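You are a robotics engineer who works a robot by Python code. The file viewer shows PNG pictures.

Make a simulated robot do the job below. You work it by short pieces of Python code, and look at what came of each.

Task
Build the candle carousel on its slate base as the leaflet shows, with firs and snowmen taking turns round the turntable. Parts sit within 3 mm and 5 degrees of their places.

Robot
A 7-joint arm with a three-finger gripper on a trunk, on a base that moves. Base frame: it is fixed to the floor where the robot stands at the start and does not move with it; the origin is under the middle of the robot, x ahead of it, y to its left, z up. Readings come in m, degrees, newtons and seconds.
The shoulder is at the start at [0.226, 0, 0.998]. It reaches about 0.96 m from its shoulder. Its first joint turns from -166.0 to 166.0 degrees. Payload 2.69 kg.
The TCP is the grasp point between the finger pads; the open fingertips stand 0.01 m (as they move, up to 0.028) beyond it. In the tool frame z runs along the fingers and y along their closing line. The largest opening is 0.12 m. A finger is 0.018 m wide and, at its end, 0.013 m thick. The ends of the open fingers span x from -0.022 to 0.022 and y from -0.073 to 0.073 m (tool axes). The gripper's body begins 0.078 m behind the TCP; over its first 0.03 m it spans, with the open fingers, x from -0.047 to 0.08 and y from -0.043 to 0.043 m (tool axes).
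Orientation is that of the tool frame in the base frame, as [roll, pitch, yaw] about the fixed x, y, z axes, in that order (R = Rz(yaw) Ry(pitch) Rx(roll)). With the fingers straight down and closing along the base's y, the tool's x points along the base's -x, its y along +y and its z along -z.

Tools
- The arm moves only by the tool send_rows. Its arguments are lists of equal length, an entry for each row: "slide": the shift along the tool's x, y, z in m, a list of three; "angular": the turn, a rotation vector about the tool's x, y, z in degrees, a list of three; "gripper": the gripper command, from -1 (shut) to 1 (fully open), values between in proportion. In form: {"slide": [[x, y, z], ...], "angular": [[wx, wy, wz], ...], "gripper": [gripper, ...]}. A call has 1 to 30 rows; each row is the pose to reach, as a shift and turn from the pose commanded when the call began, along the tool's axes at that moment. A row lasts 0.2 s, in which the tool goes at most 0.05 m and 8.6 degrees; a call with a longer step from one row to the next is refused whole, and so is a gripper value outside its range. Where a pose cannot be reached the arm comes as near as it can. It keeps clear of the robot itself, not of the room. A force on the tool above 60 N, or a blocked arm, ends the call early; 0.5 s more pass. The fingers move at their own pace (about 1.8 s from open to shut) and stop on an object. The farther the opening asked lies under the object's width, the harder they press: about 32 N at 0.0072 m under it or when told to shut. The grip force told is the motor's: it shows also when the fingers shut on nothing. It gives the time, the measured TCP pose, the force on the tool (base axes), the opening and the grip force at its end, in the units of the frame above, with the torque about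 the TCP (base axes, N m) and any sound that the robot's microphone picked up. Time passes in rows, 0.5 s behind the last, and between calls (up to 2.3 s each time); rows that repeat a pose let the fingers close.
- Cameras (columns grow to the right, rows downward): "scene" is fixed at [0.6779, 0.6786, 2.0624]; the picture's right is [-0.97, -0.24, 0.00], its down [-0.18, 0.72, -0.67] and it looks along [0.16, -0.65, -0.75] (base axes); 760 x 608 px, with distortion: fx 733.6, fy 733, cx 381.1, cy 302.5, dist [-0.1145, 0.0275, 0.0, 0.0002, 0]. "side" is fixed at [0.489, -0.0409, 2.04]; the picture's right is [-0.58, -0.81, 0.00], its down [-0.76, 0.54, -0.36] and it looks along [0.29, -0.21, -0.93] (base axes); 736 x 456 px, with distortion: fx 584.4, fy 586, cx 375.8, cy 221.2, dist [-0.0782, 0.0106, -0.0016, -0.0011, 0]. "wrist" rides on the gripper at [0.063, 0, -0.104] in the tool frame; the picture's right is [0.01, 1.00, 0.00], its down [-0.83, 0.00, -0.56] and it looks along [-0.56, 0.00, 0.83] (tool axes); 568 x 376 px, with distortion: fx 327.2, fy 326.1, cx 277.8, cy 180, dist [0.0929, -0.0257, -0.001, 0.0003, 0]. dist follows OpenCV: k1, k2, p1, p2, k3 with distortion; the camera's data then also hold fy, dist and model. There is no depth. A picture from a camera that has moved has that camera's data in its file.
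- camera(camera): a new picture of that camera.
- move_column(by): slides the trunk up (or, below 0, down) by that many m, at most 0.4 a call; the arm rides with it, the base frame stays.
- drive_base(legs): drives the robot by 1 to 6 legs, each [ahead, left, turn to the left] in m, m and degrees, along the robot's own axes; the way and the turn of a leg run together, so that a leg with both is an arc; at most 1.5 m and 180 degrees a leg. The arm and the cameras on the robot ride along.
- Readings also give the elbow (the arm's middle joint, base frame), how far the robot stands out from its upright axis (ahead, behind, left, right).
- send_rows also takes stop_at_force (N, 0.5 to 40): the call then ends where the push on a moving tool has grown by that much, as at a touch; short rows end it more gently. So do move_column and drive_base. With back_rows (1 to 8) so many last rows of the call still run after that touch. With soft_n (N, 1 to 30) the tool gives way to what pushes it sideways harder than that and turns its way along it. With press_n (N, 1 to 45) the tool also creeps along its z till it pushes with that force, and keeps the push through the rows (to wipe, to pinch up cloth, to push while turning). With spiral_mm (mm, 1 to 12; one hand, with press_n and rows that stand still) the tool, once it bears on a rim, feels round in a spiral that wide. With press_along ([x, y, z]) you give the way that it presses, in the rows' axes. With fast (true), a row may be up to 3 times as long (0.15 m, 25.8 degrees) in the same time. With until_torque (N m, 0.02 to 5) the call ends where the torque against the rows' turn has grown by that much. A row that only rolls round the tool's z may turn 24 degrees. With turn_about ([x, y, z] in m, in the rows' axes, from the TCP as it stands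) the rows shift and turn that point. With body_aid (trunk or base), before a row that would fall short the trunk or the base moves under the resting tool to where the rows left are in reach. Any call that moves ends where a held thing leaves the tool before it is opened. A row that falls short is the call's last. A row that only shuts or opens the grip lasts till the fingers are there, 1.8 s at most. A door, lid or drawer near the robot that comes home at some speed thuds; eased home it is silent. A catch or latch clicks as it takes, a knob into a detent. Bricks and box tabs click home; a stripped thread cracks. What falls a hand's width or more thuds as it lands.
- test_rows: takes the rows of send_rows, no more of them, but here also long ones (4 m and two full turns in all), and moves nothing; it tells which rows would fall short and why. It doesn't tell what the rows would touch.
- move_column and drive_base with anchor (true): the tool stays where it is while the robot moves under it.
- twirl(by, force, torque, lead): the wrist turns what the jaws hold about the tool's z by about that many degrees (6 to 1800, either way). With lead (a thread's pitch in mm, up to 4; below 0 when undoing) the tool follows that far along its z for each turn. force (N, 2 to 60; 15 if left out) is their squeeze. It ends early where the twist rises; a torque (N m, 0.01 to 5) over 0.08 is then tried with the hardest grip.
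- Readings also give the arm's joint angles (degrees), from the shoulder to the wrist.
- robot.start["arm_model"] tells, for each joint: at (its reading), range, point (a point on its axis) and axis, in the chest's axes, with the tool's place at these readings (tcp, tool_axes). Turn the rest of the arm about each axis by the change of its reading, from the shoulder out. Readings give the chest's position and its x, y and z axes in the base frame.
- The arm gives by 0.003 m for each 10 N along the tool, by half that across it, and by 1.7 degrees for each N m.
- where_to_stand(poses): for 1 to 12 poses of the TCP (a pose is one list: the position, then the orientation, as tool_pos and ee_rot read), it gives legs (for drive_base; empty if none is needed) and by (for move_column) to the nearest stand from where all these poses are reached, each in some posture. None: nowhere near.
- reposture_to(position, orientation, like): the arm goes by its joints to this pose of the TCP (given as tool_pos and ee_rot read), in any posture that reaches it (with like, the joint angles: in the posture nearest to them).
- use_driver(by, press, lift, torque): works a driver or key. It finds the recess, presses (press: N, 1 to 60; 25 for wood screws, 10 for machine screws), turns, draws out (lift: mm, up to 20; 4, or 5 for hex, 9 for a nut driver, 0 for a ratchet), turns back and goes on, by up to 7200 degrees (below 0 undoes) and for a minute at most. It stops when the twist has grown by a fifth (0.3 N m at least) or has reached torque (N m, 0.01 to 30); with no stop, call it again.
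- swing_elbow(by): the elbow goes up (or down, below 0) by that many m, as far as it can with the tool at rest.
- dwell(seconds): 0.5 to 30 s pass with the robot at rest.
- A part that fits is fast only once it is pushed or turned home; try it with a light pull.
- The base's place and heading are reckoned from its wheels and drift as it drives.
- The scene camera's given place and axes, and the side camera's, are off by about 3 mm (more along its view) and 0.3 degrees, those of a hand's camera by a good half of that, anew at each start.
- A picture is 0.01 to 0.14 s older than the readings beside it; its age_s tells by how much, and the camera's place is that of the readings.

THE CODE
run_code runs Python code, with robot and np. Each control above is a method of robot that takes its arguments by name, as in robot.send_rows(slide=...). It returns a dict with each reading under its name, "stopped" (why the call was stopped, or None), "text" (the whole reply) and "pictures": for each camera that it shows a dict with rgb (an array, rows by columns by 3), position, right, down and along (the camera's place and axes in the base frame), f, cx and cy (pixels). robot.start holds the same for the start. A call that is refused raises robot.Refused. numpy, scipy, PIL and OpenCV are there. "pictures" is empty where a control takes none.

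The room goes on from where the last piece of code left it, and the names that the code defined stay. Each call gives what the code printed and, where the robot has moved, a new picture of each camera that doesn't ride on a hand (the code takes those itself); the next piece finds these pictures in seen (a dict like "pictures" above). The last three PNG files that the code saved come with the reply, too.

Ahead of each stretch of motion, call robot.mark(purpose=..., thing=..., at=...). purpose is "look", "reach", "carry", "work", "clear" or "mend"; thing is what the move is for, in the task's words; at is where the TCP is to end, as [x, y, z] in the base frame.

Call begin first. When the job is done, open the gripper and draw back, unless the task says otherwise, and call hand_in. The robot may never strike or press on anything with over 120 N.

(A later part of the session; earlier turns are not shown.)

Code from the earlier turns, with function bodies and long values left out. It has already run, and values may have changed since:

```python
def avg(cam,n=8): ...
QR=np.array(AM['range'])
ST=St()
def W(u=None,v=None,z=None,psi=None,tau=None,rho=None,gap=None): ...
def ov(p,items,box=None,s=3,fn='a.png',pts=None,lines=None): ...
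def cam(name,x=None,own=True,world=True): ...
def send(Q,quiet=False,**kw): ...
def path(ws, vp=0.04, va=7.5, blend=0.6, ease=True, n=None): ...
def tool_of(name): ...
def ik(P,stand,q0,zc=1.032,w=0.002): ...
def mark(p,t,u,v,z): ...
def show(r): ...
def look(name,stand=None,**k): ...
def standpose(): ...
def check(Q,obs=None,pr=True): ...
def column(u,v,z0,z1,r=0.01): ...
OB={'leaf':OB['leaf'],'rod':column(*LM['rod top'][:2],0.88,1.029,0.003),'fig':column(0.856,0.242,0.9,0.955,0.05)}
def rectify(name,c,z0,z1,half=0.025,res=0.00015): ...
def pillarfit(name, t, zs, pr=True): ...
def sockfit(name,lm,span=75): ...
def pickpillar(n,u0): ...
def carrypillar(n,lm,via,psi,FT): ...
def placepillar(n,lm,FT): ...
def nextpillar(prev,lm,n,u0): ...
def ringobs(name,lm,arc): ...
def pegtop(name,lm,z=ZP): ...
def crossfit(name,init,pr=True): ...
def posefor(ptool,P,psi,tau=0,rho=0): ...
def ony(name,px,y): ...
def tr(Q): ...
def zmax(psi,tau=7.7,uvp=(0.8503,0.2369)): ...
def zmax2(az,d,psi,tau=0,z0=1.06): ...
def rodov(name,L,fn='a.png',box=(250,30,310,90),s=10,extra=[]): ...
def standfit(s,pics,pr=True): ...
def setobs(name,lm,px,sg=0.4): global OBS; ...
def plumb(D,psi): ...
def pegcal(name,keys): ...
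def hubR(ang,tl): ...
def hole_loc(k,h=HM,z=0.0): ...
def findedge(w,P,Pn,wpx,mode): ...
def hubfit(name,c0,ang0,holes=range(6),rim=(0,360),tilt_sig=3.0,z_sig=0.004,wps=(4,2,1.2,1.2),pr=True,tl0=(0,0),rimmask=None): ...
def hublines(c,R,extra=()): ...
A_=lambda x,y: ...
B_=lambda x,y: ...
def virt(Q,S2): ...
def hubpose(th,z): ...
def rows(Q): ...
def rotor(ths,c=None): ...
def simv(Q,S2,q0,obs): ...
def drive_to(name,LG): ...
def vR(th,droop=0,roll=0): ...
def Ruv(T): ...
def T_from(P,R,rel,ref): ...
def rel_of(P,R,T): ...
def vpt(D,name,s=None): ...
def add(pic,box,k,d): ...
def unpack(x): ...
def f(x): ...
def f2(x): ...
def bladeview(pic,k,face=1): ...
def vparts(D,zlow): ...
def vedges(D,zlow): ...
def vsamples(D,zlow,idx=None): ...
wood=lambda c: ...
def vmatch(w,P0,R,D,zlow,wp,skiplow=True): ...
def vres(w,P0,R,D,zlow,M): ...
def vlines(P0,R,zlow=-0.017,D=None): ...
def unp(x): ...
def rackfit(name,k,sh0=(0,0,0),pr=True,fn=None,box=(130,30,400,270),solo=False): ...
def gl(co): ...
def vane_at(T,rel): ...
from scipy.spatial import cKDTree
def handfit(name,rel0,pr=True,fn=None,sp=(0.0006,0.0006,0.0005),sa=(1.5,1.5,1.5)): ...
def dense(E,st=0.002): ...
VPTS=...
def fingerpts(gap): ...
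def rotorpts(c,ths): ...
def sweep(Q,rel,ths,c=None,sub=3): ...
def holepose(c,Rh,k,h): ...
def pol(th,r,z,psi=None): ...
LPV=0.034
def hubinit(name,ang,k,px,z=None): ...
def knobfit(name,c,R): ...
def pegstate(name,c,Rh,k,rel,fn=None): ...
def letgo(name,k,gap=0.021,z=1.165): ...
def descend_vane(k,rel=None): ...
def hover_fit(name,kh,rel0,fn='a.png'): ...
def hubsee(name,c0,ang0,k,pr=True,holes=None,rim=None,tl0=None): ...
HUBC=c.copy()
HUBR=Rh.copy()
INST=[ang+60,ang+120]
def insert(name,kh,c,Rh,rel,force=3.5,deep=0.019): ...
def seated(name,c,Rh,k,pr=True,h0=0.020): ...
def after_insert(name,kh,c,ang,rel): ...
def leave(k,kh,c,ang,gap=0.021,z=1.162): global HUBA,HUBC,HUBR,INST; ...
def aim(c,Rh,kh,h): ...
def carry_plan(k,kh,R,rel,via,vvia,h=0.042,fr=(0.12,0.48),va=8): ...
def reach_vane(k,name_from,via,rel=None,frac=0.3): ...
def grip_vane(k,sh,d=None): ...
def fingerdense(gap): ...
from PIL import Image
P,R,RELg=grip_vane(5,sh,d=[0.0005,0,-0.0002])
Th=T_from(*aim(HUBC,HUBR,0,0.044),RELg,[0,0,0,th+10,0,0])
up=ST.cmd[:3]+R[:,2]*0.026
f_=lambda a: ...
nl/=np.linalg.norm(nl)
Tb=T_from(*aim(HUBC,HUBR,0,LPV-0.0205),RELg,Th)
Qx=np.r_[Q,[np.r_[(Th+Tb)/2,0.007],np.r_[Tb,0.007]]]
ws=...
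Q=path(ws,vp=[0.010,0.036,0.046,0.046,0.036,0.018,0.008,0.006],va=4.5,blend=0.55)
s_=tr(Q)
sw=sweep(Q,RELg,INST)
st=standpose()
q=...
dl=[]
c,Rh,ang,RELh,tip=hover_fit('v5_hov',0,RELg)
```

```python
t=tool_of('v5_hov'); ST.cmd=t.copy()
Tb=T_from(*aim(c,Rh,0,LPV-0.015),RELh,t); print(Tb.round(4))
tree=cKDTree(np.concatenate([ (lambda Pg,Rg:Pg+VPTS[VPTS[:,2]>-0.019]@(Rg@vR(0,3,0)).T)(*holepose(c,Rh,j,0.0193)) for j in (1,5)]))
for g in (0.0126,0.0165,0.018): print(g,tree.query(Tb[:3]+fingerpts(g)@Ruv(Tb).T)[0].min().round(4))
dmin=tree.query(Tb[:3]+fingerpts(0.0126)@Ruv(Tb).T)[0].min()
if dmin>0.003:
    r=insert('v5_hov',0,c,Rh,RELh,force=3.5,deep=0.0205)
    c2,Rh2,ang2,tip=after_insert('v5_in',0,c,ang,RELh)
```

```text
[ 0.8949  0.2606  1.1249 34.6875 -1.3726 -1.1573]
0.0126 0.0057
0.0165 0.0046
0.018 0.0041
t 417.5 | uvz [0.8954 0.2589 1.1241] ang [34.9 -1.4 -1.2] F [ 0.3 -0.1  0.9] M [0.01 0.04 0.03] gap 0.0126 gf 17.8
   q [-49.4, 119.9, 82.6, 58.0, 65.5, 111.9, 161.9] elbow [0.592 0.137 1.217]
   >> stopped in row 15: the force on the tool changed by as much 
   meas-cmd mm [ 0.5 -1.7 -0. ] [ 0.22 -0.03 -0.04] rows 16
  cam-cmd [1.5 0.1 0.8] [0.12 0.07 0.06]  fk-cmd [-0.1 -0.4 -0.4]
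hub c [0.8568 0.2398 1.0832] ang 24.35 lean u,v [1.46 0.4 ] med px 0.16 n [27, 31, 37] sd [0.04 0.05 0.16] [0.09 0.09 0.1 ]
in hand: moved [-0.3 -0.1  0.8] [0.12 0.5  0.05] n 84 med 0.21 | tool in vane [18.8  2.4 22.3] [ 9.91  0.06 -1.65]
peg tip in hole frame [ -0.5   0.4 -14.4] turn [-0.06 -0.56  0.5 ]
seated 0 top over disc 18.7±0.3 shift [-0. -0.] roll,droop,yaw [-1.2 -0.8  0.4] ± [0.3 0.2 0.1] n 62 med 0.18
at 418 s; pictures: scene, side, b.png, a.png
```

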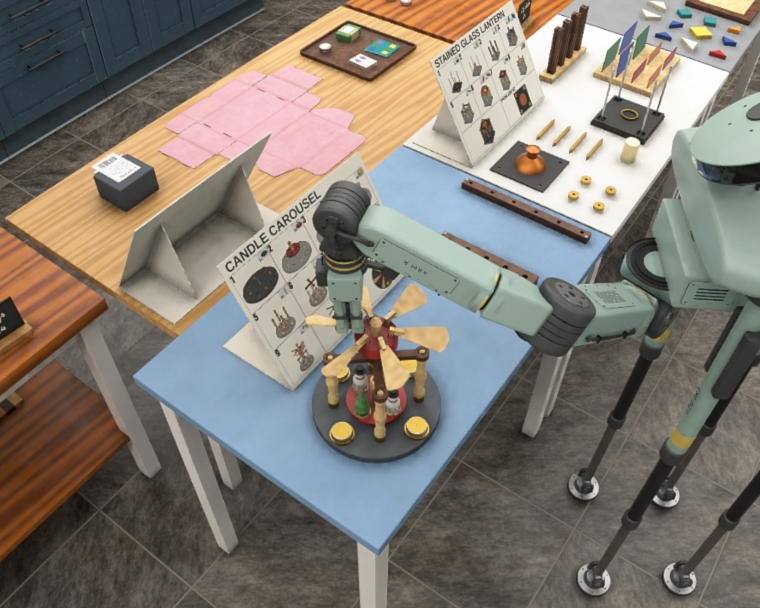

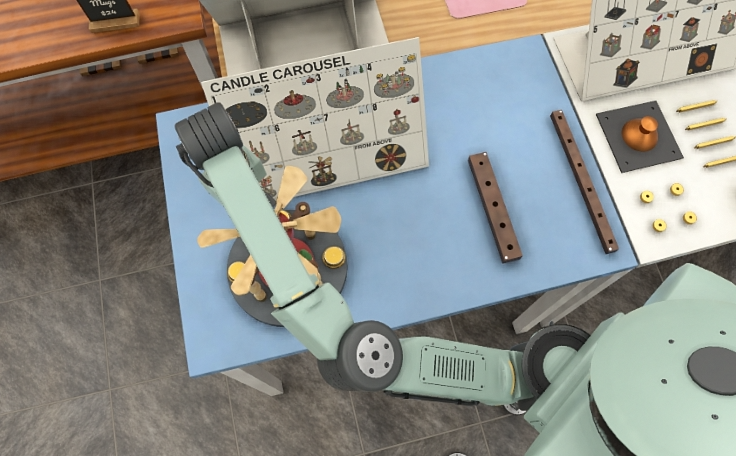

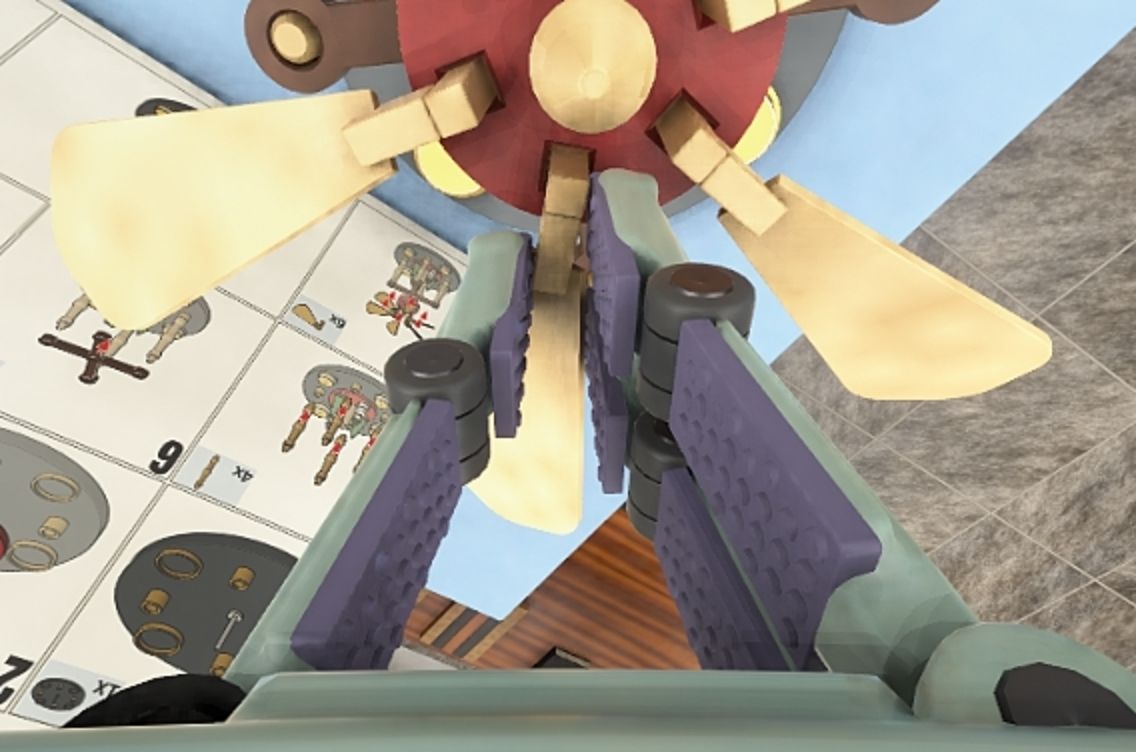

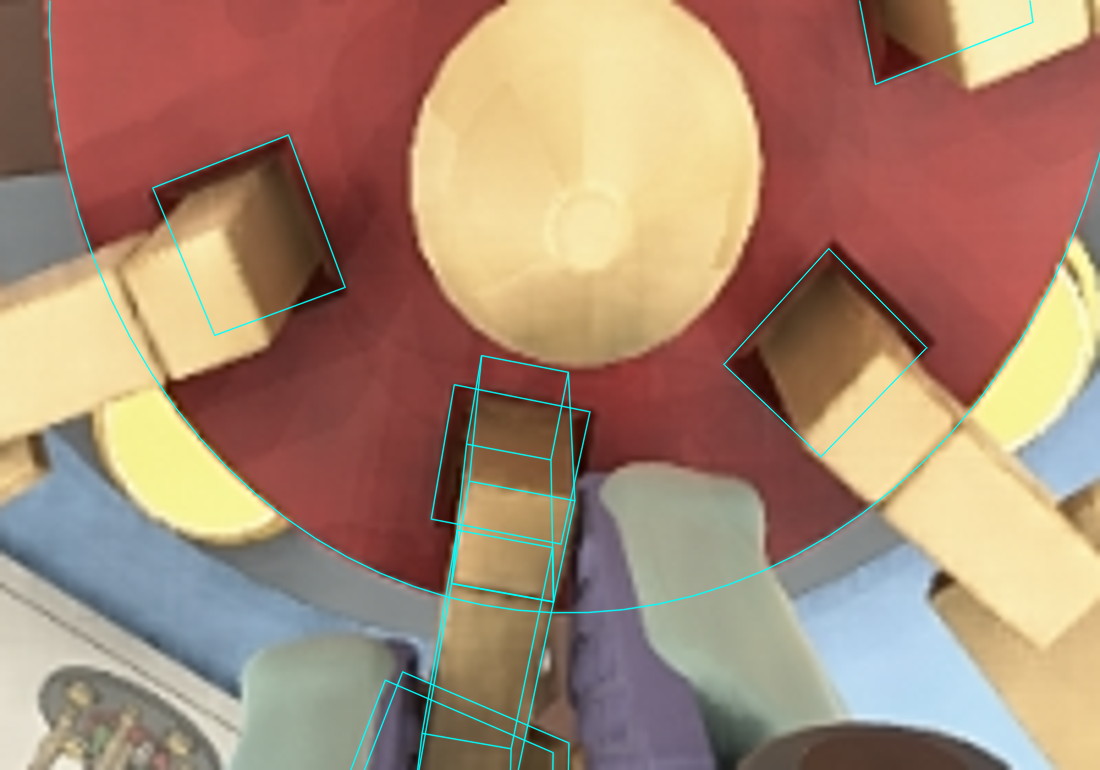

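```python
letgo('v5_in',0,0.0175,1.162); n_='v5_after'
look(n_,fn='c.png'); c3,Rh3,ang3=hubsee(n_,c2,ang2,0)
L=hublines(c3,Rh3)
for j in (5,0,1):
    P_,R_=seated(n_,c3,Rh3,j); L=L+vlines(P_,R_)
ov(cam(n_),[],box=(30,0,530,280),s=2.4,fn='a.png',lines=L)
```

```text
every row is in reach
t 419.4 | uvz [0.8944 0.2603 1.1623] ang [34.9 -1.4 -1.2] F [-0.4 -0.1  0.4] M [-0.01 -0.    0.04] gap 0.0173 gf 0.1
   q [-45.8, 123.3, 84.6, 49.9, 64.4, 115.4, 165.6] elbow [0.608 0.122 1.235]
   meas-cmd mm [-2.  -0.5  0.3] [ 0.1 -0.1 -0.1] rows 6
  cam-cmd [-2.5 -0.2  0. ] [ 0.09 -0.01 -0.04]  fk-cmd [-2.9  0.  -0.9]
hub c [0.8551 0.2396 1.0842] ang 25.35 lean u,v [0.59 0.29] med px 0.18 n [33, 33, 37] sd [0.05 0.06 0.26] [0.12 0.1  0.12]
seated 5 top over disc 18.5±0.4 shift [-0.1 -0.1] roll,droop,yaw [ 0.1  3.1 -0.1] ± [0.3 0.2 0.1] n 81 med 0.13
seated 0 top over disc 19.3±0.4 shift [-0.1 -0. ] roll,droop,yaw [-0.   2.8  0.1] ± [0.3 0.2 0.1] n 114 med 0.19
seated 1 top over disc 19.1±0.3 shift [-0.  -0.1] roll,droop,yaw [-0.5  2.9  0. ] ± [0.2 0.2 0.1] n 130 med 0.10
at 419 s; pictures: scene, side, c.png, a.png
```

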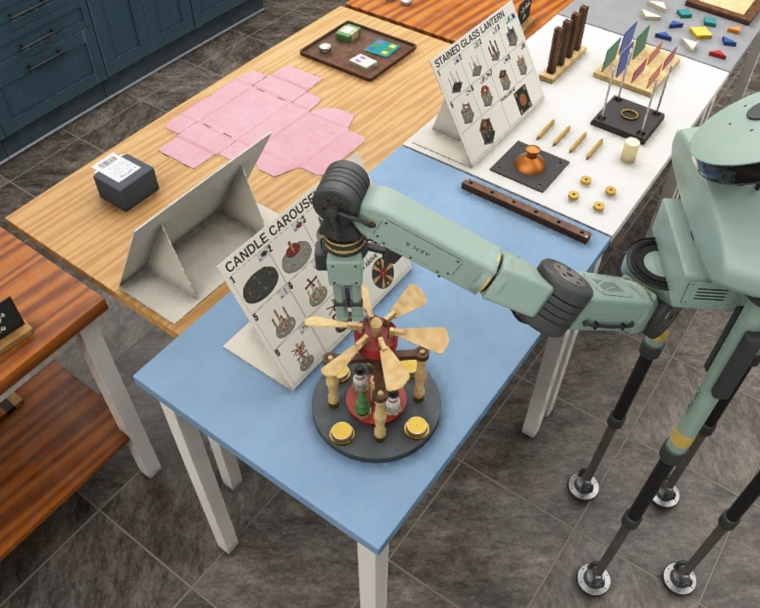

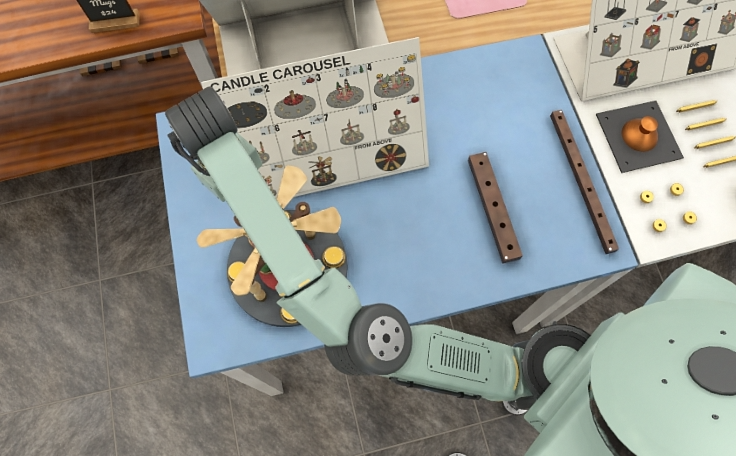

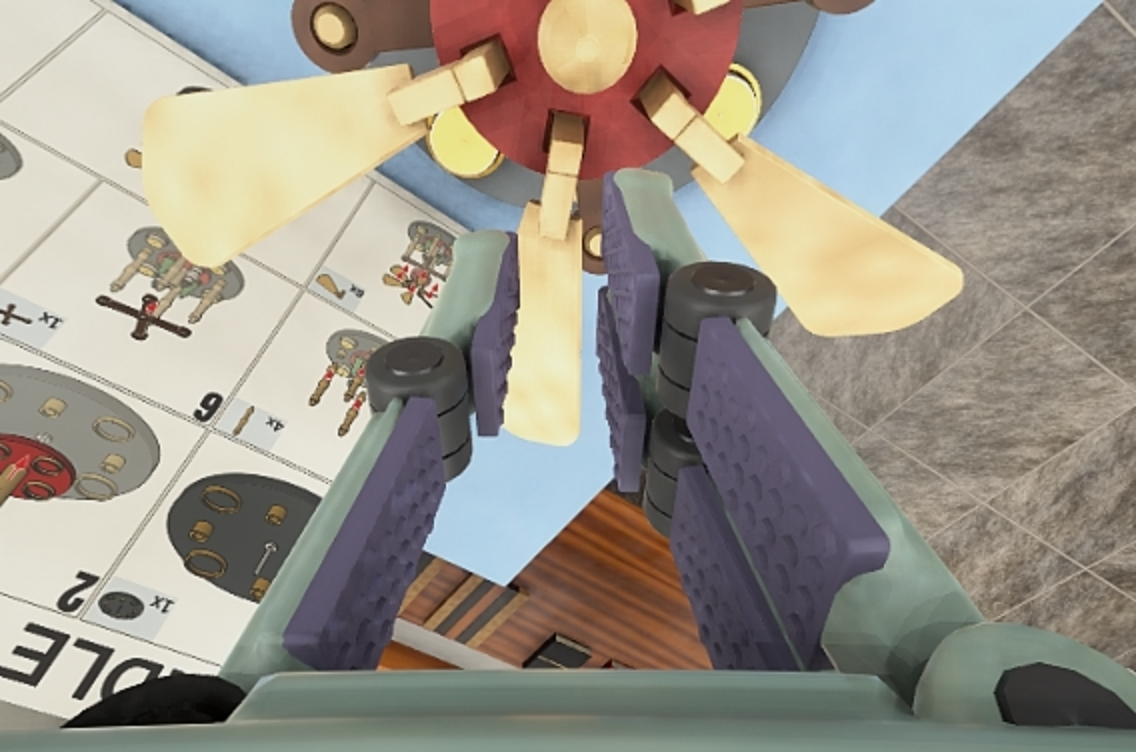

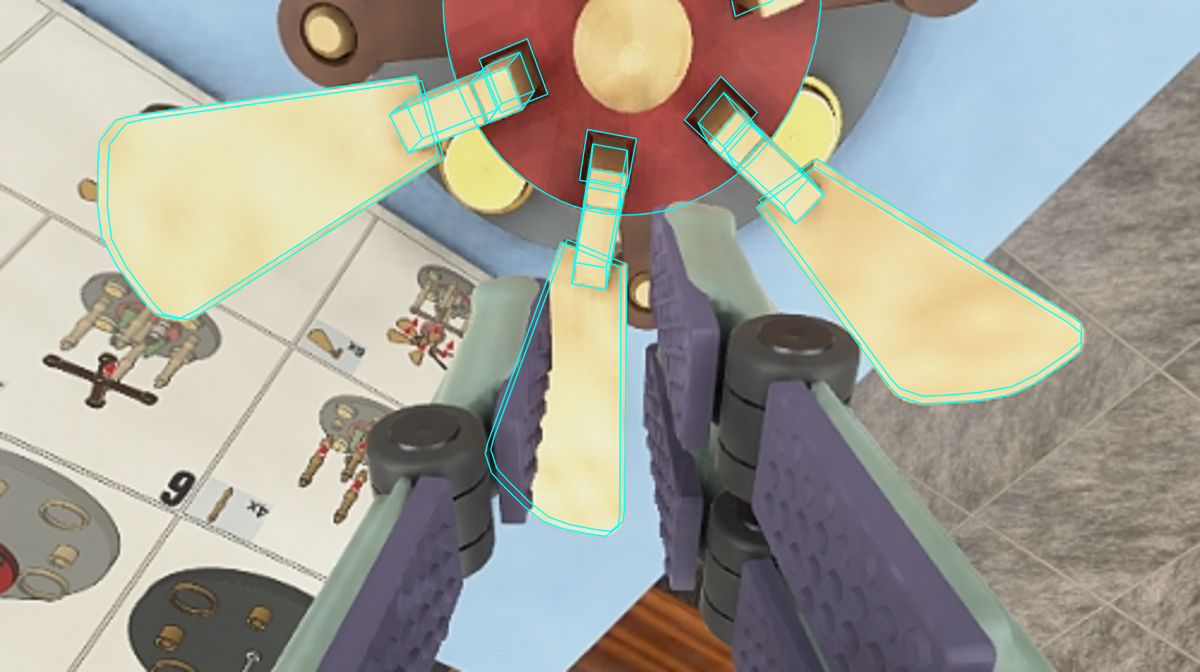

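```python
HUBC=np.r_[c3[:2],1.0835]; HUBR=Rh3.copy(); HUBA=ang3; INST=[ang3+60*j for j in range(6)]
ST.cmd=tool_of('v5_after'); print(ST.cmd.round(3))
ws=[W(0.897,0.245,1.183,36,8,0),W(0.885,0.13,1.19,50,14,0,0.06),W(0.83,-0.03,1.17,78,24,0,0.12),W(0.815,-0.06,1.16,82,26,0)]
Q=path(ws,vp=[0.015,0.034,0.036,0.025],va=5,blend=0.7)
print(len(Q)); print(Q.round(3))
s_=tr(Q); print(s_); OB['rotor']=rotor(INST); cl,er=check(Q,{k_:OB[k_] for k_ in('leaf','cross','rotor')}); sw=sweep(Q,None,INST); print(sw)
q=np.array(ST.r['joint angles'],float); st=standpose()
for P_ in Q:
    q,e,pts=ik(P_[:6],st,q,zc=ST.r['chest position'][2]); print(q.round(0),'%.4f'%e,pts[1].round(3))
```

```text
[ 0.894  0.261  1.162 34.893 -1.313 -1.135]
15
[[ 0.895  0.256  1.168 35.215  1.186 -0.832  0.018]
 [ 0.896  0.247  1.176 35.994  5.051 -0.379  0.018]
 [ 0.895  0.229  1.183 38.044  8.28  -0.077  0.06 ]
 [ 0.892  0.2    1.186 41.444 10.295 -0.005  0.06 ]
 [ 0.889  0.169  1.188 45.244 11.956 -0.     0.06 ]
 [ 0.885  0.139  1.189 49.163 13.581  0.     0.06 ]
 [ 0.878  0.112  1.187 53.329 15.172  0.     0.12 ]
 [ 0.87   0.086  1.185 57.673 16.74   0.     0.12 ]
 [ 0.861  0.061  1.181 62.049 18.303  0.     0.12 ]
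 [ 0.853  0.036  1.178 66.426 19.867  0.     0.12 ]
 [ 0.844  0.011  1.175 70.797 21.429  0.     0.12 ]
 [ 0.835 -0.013  1.172 75.039 22.974  0.     0.12 ]
 [ 0.826 -0.036  1.167 78.677 24.436  0.     0.12 ]
 [ 0.819 -0.052  1.163 80.899 25.464  0.     0.12 ]
 [ 0.815 -0.06   1.16  82.    26.     0.     0.12 ]]
would fall short: row 12, 13, 14, 15 (row 12: joint 2, 6 at its end (1 is at the shoulder); short by 0.018 m and 3.0 degrees; another posture of the arm reaches the last pose; with body_aid the robot looks for a place from which the rows are in reach)
check: rows 15 clear (np.float64(0.109), 'hand', 'rotor') at [ 0.895  0.256  1.168 35.215] err 0.0303 q end [-53. 124.  48. 119.  61. 115.  53.] margin [103.   0.  64.  28.  97.   0.   8.] elbow end [0.558 0.118 1.255] zmin 1.239
{0: (22, 9000), 1: (25, 9000), 2: (27, 9000), 3: (28, 9000), 4: (38, 9000), 5: (49, 9000), 6: (52, 9000), 7: (60, 9000), 8: (63, 9000), 9: (68, 9000), 10: (80, 9000), 11: (101, 9000), 12: (124, 9000), 13: (146, 9000), 14: (160, 9000)}
[-47. 124.  83.  53.  64. 113. 164.] 0.0000 [0.596 0.121 1.239]
[-51. 124.  78.  59.  66. 111. 159.] 0.0000 [0.579 0.124 1.241]
[-54. 124.  74.  66.  67. 109. 153.] 0.0000 [0.561 0.126 1.243]
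[-57. 124.  70.  73.  67. 108. 144.] 0.0000 [0.546 0.127 1.245]
[-59. 124.  66.  80.  66. 107. 134.] 0.0000 [0.536 0.127 1.247]
[-60. 124.  63.  86.  67. 107. 125.] 0.0000 [0.53  0.127 1.249]
[-60. 124.  60.  91.  67. 108. 116.] 0.0000 [0.526 0.126 1.25 ]
[-61. 124.  57.  96.  67. 109. 107.] 0.0000 [0.523 0.125 1.251]
[-60. 124.  55. 101.  66. 110.  97.] 0.0000 [0.525 0.125 1.252]
[-59. 124.  53. 104.  66. 112.  88.] 0.0000 [0.532 0.123 1.253]
[-56. 124.  52. 107.  66. 115.  78.] 0.0000 [0.543 0.122 1.253]
[-55. 124.  50. 112.  64. 115.  69.] 0.0104 [0.547 0.121 1.254]
[-54. 124.  49. 115.  63. 115.  61.] 0.0206 [0.551 0.12  1.254]
[-54. 124.  49. 118.  61. 115.  56.] 0.0270 [0.555 0.119 1.255]
[-53. 124.  48. 119.  61. 115.  53.] 0.0303 [0.558 0.118 1.255]
at 419 s; pictures: scene, side
```

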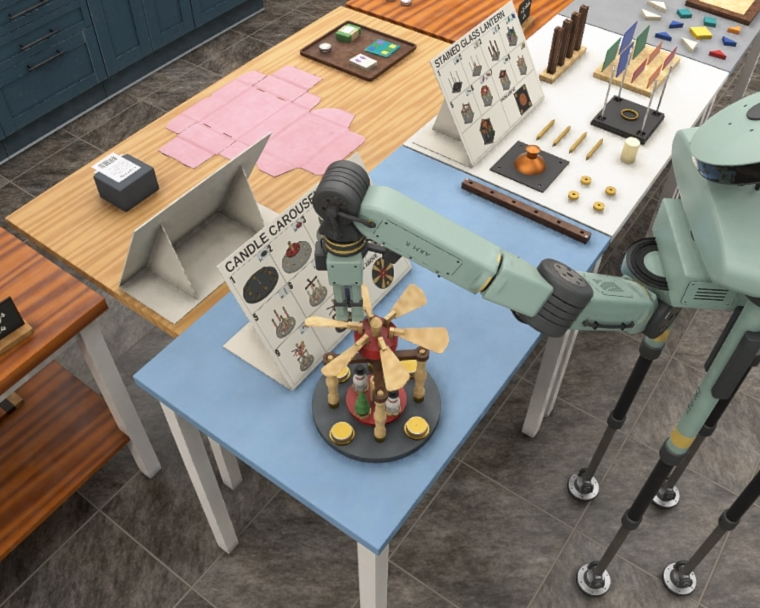

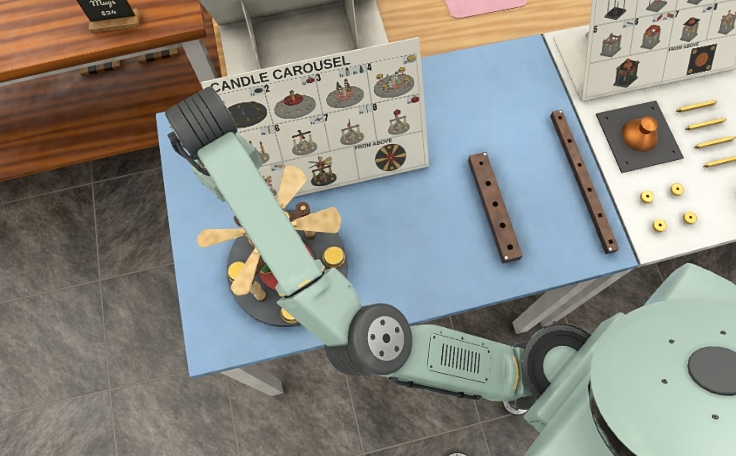

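```python
ST.cmd=tool_of('v5_after')
for end in ([0.88,-0.08,1.15,85,30],[0.90,-0.09,1.14,90,30],[0.88,-0.08,1.13,85,30]):
    ws=[W(0.897,0.245,1.183,36,8,0),W(0.897,0.13,1.19,52,15,0,0.06),W(end[0]+0.003,end[1]+0.04,end[2]+0.012,end[3]-5,end[4]-2,0,0.12),W(*end,0)]
    Q=path(ws,vp=[0.015,0.034,0.036,0.025],va=5,blend=0.7)
    s_=tr(Q); print(end,len(Q),s_); cl,er=check(Q,{k_:OB[k_] for k_ in('leaf','cross','rotor')}); sw=sweep(Q,None,INST); print(min(v[0] for v in sw.values()))
```

```text
[0.88, -0.08, 1.15, 85, 30] 15 would fall short: row 11, 12, 13, 14, 15 (row 11: joint 2, 6 at its end (1 is at the shoulder); short by 0.009 m and 2.0 degrees; another posture of the arm reaches the last pose; with body_aid the robot looks for a place from which the rows are in reach)
check: rows 15 clear (np.float64(0.109), 'hand', 'rotor') at [ 0.895  0.256  1.168 35.234] err 0.0438 q end [-40. 124.  59. 113.  69. 115.  49.] margin [106.   0.  64.  34.  92.   0.   8.] elbow end [0.627 0.101 1.25 ] zmin 1.239
22
[0.9, -0.09, 1.14, 90, 30] 16 would fall short: row 12, 13, 14, 15, 16 (row 12: joint 2, 6 at its end (1 is at the shoulder); short by 0.022 m and 4.0 degrees; another posture of the arm reaches the last pose; with body_aid the robot looks for a place from which the rows are in reach)
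check: rows 16 clear (np.float64(0.109), 'hand', 'rotor') at [ 0.895  0.256  1.168 35.233] err 0.0470 q end [-34. 124.  65. 110.  70. 115.  43.] margin [107.   0.  64.  37.  91.   0.   8.] elbow end [0.653 0.09  1.248] zmin 1.239
22
[0.88, -0.08, 1.13, 85, 30] 15 would fall short: row 12, 13, 14, 15 (row 12: joint 2, 6 at its end (1 is at the shoulder); short by 0.016 m and 3.0 degrees; another posture of the arm reaches the last pose; with body_aid the robot looks for a place from which the rows are in reach)
check: rows 15 clear (np.float64(0.109), 'hand', 'rotor') at [ 0.895  0.256  1.168 35.234] err 0.0320 q end [-38. 124.  62. 114.  69. 115.  47.] margin [106.   0.  64.  33.  92.   0.   8.] elbow end [0.634 0.099 1.249] zmin 1.239
22
at 419 s; pictures: scene, side
```

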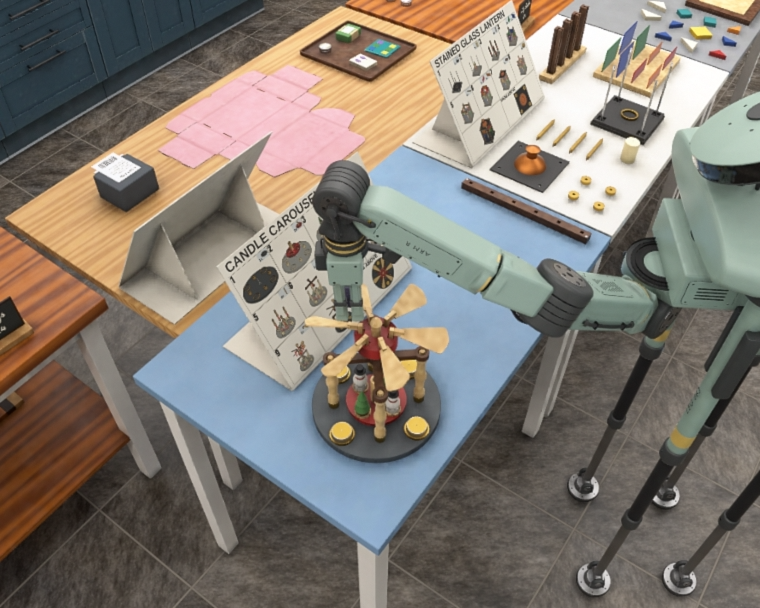

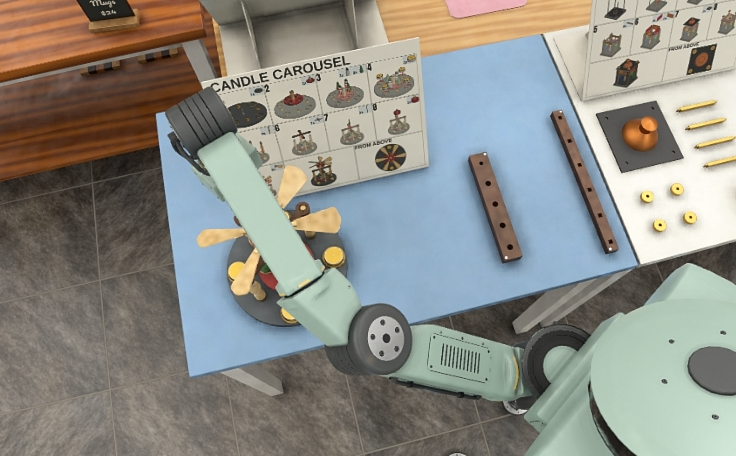

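```python
ST.cmd=tool_of('v5_after'); good=None
for end in ([0.82,-0.07,1.14,78,20],[0.82,-0.07,1.14,78,16],[0.82,-0.07,1.13,76,14],[0.83,-0.08,1.13,76,10]):
    ws=[W(0.897,0.245,1.183,36,8,0),W(0.885,0.13,1.187,50,11,0,0.06),W(end[0]+0.012,end[1]+0.04,end[2]+0.012,end[3]-5,end[4]-1,0,0.12),W(*end,0)]
    Q=path(ws,vp=[0.015,0.034,0.036,0.025],va=5,blend=0.7)
    s_=tr(Q); print(end,len(Q),s_[:80]); cl,er=check(Q,{k_:OB[k_] for k_ in('leaf','cross','rotor')}); sw=sweep(Q,None,INST); m=min(v[0] for v in sw.values()); print(m)
    if s_.startswith('every') and cl>0.07 and m>=15: good=end; break
if good:
    mark('clear','candle carousel',*good[:3]); send(Q); look('final',fn='a.png')
```

```text
[0.82, -0.07, 1.14, 78, 20] 14 every row is in reach
check: rows 14 clear (np.float64(0.109), 'hand', 'rotor') at [ 0.895  0.256  1.168 35.22 ] err 0.0026 q end [-49. 124.  50. 116.  58. 115.  54.] margin [103.   0.  64.  31.  98.   0.   8.] elbow end [0.577 0.115 1.254] zmin 1.239
22
t 422.7 | uvz [ 0.8197 -0.0705  1.1377] ang [78.1 19.8 -0.7] F [-0.2  0.5  0.8] M [0.   0.02 0.01] gap 0.12 gf 0.0
   q [-49.7, 123.8, 50.0, 116.9, 57.5, 115.0, 53.9] elbow [0.579 0.117 1.254]
   meas-cmd mm [-0.3 -0.5 -2.3] [ 0.11 -0.2  -0.7 ] rows 14
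  cam-cmd [ 1.7 -0.3 -0.4] [ 0.09 -0.33 -0.61]  fk-cmd [-0.2 -0.3 -1.9]
at 423 s; pictures: scene, side, a.png
```

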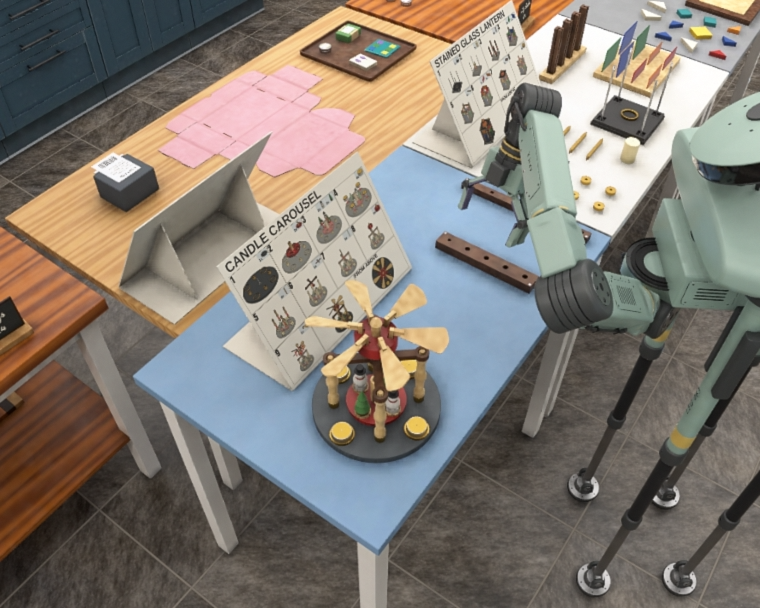

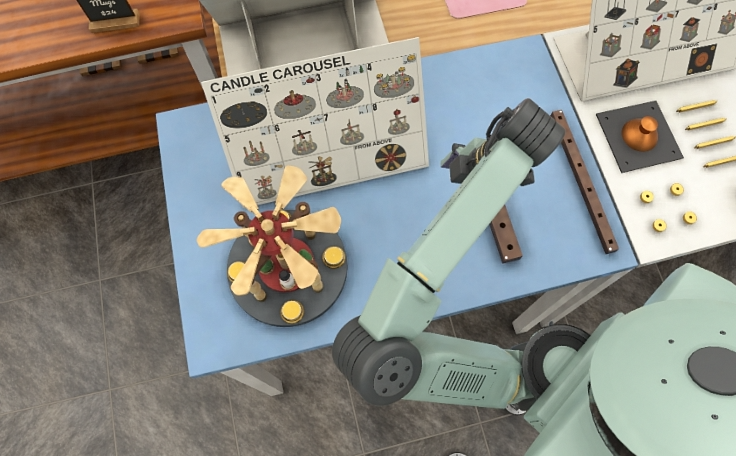

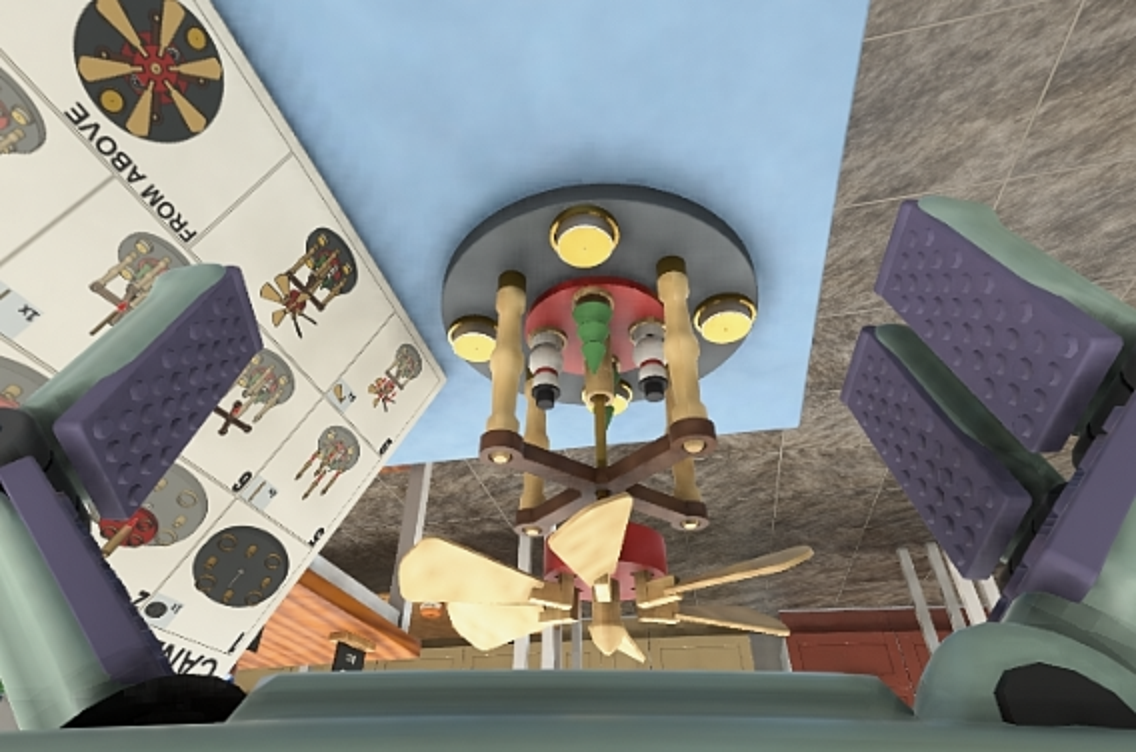

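```python
import cv2
p=avg('wrist',8); im=np.clip(p['rgb'],0,255).astype(np.uint8)
A=cv2.resize(im[80:340,185:420][::-1,::-1],None,fx=4,fy=4,interpolation=cv2.INTER_CUBIC)
B=cv2.resize(im[0:260,0:235][::-1,::-1],None,fx=4,fy=4,interpolation=cv2.INTER_CUBIC)
Image.fromarray(np.hstack([A,B])).save('a.png')
s1=np.clip(avg('scene',6)['rgb'],0,255).astype(np.uint8); s2=np.clip(avg('side',6)['rgb'],0,255).astype(np.uint8)
C=cv2.resize(s1[265:470,295:460],None,fx=4.5,fy=4.5,interpolation=cv2.INTER_CUBIC); D=cv2.resize(s2[140:345,190:355],None,fx=4.5,fy=4.5,interpolation=cv2.INTER_CUBIC)
Image.fromarray(np.hstack([C,D])).save('b.png')
st0=robot.start['pictures']
E=np.hstack([st0['scene']['rgb'],s1]); F_=np.hstack([st0['side']['rgb'],s2]); F_=cv2.resize(F_,(E.shape[1],int(F_.shape[0]*E.shape[1]/F_.shape[1])))
Image.fromarray(np.vstack([E,F_]).astype(np.uint8)).save('c.png')
```

```text
at 423 s; pictures: a.png, b.png, c.png
```

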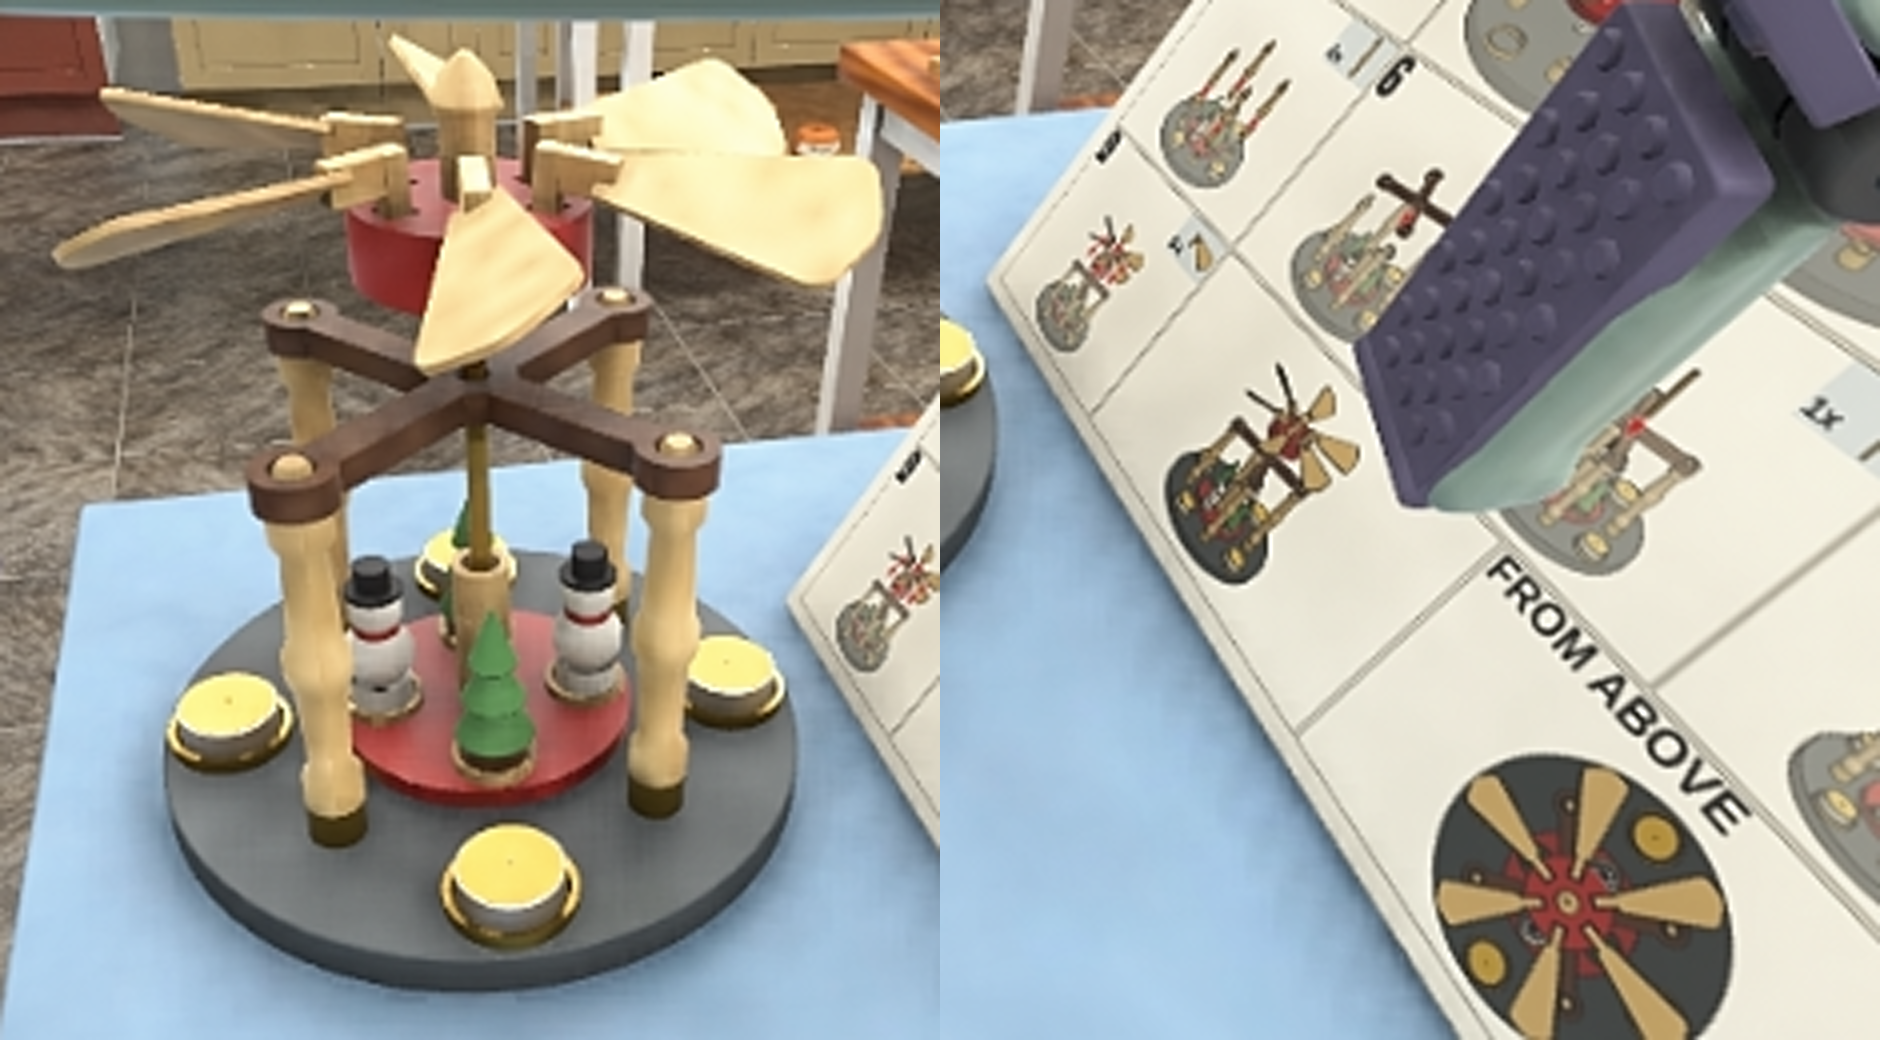

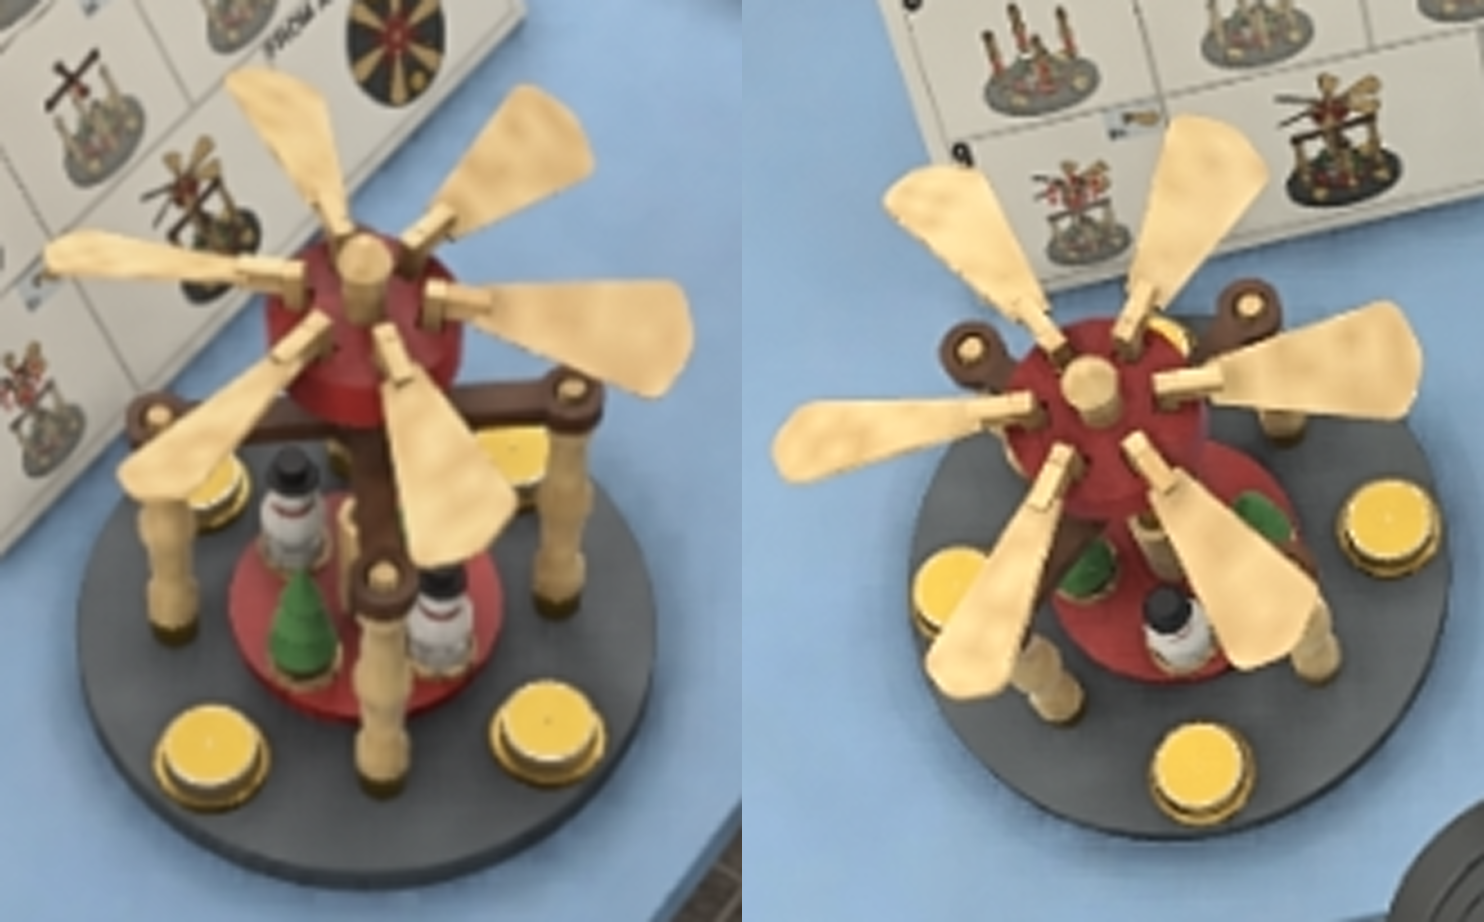

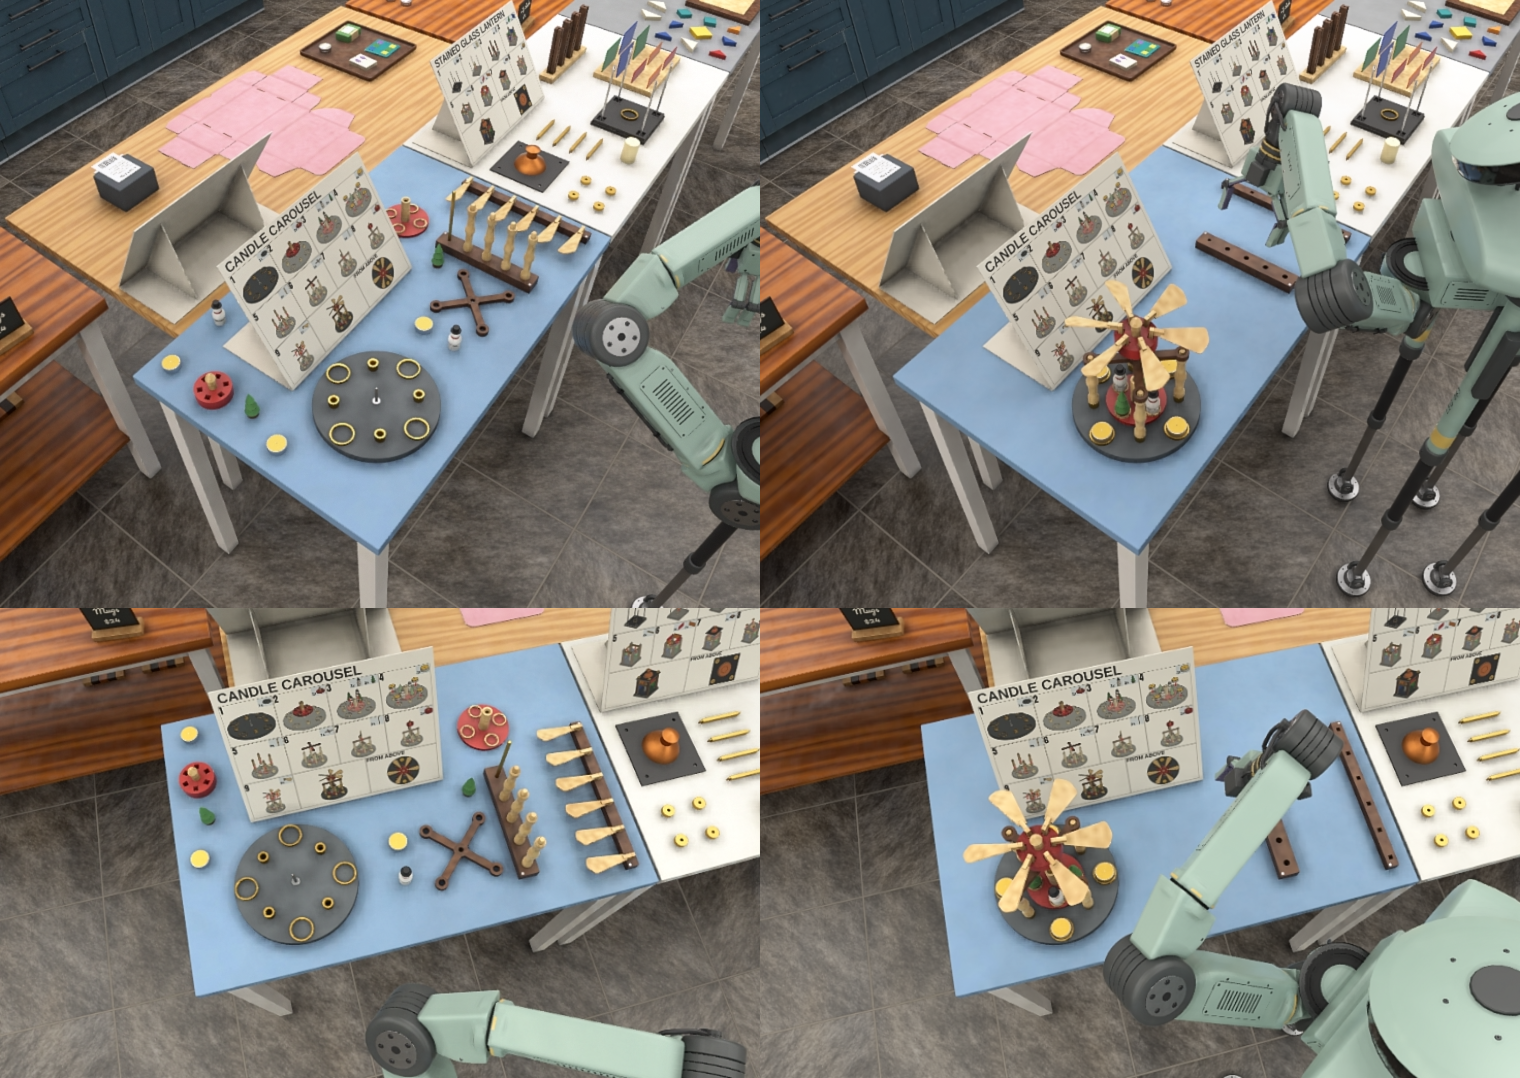

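Request:
hand_in()

```text
Handed in.
```

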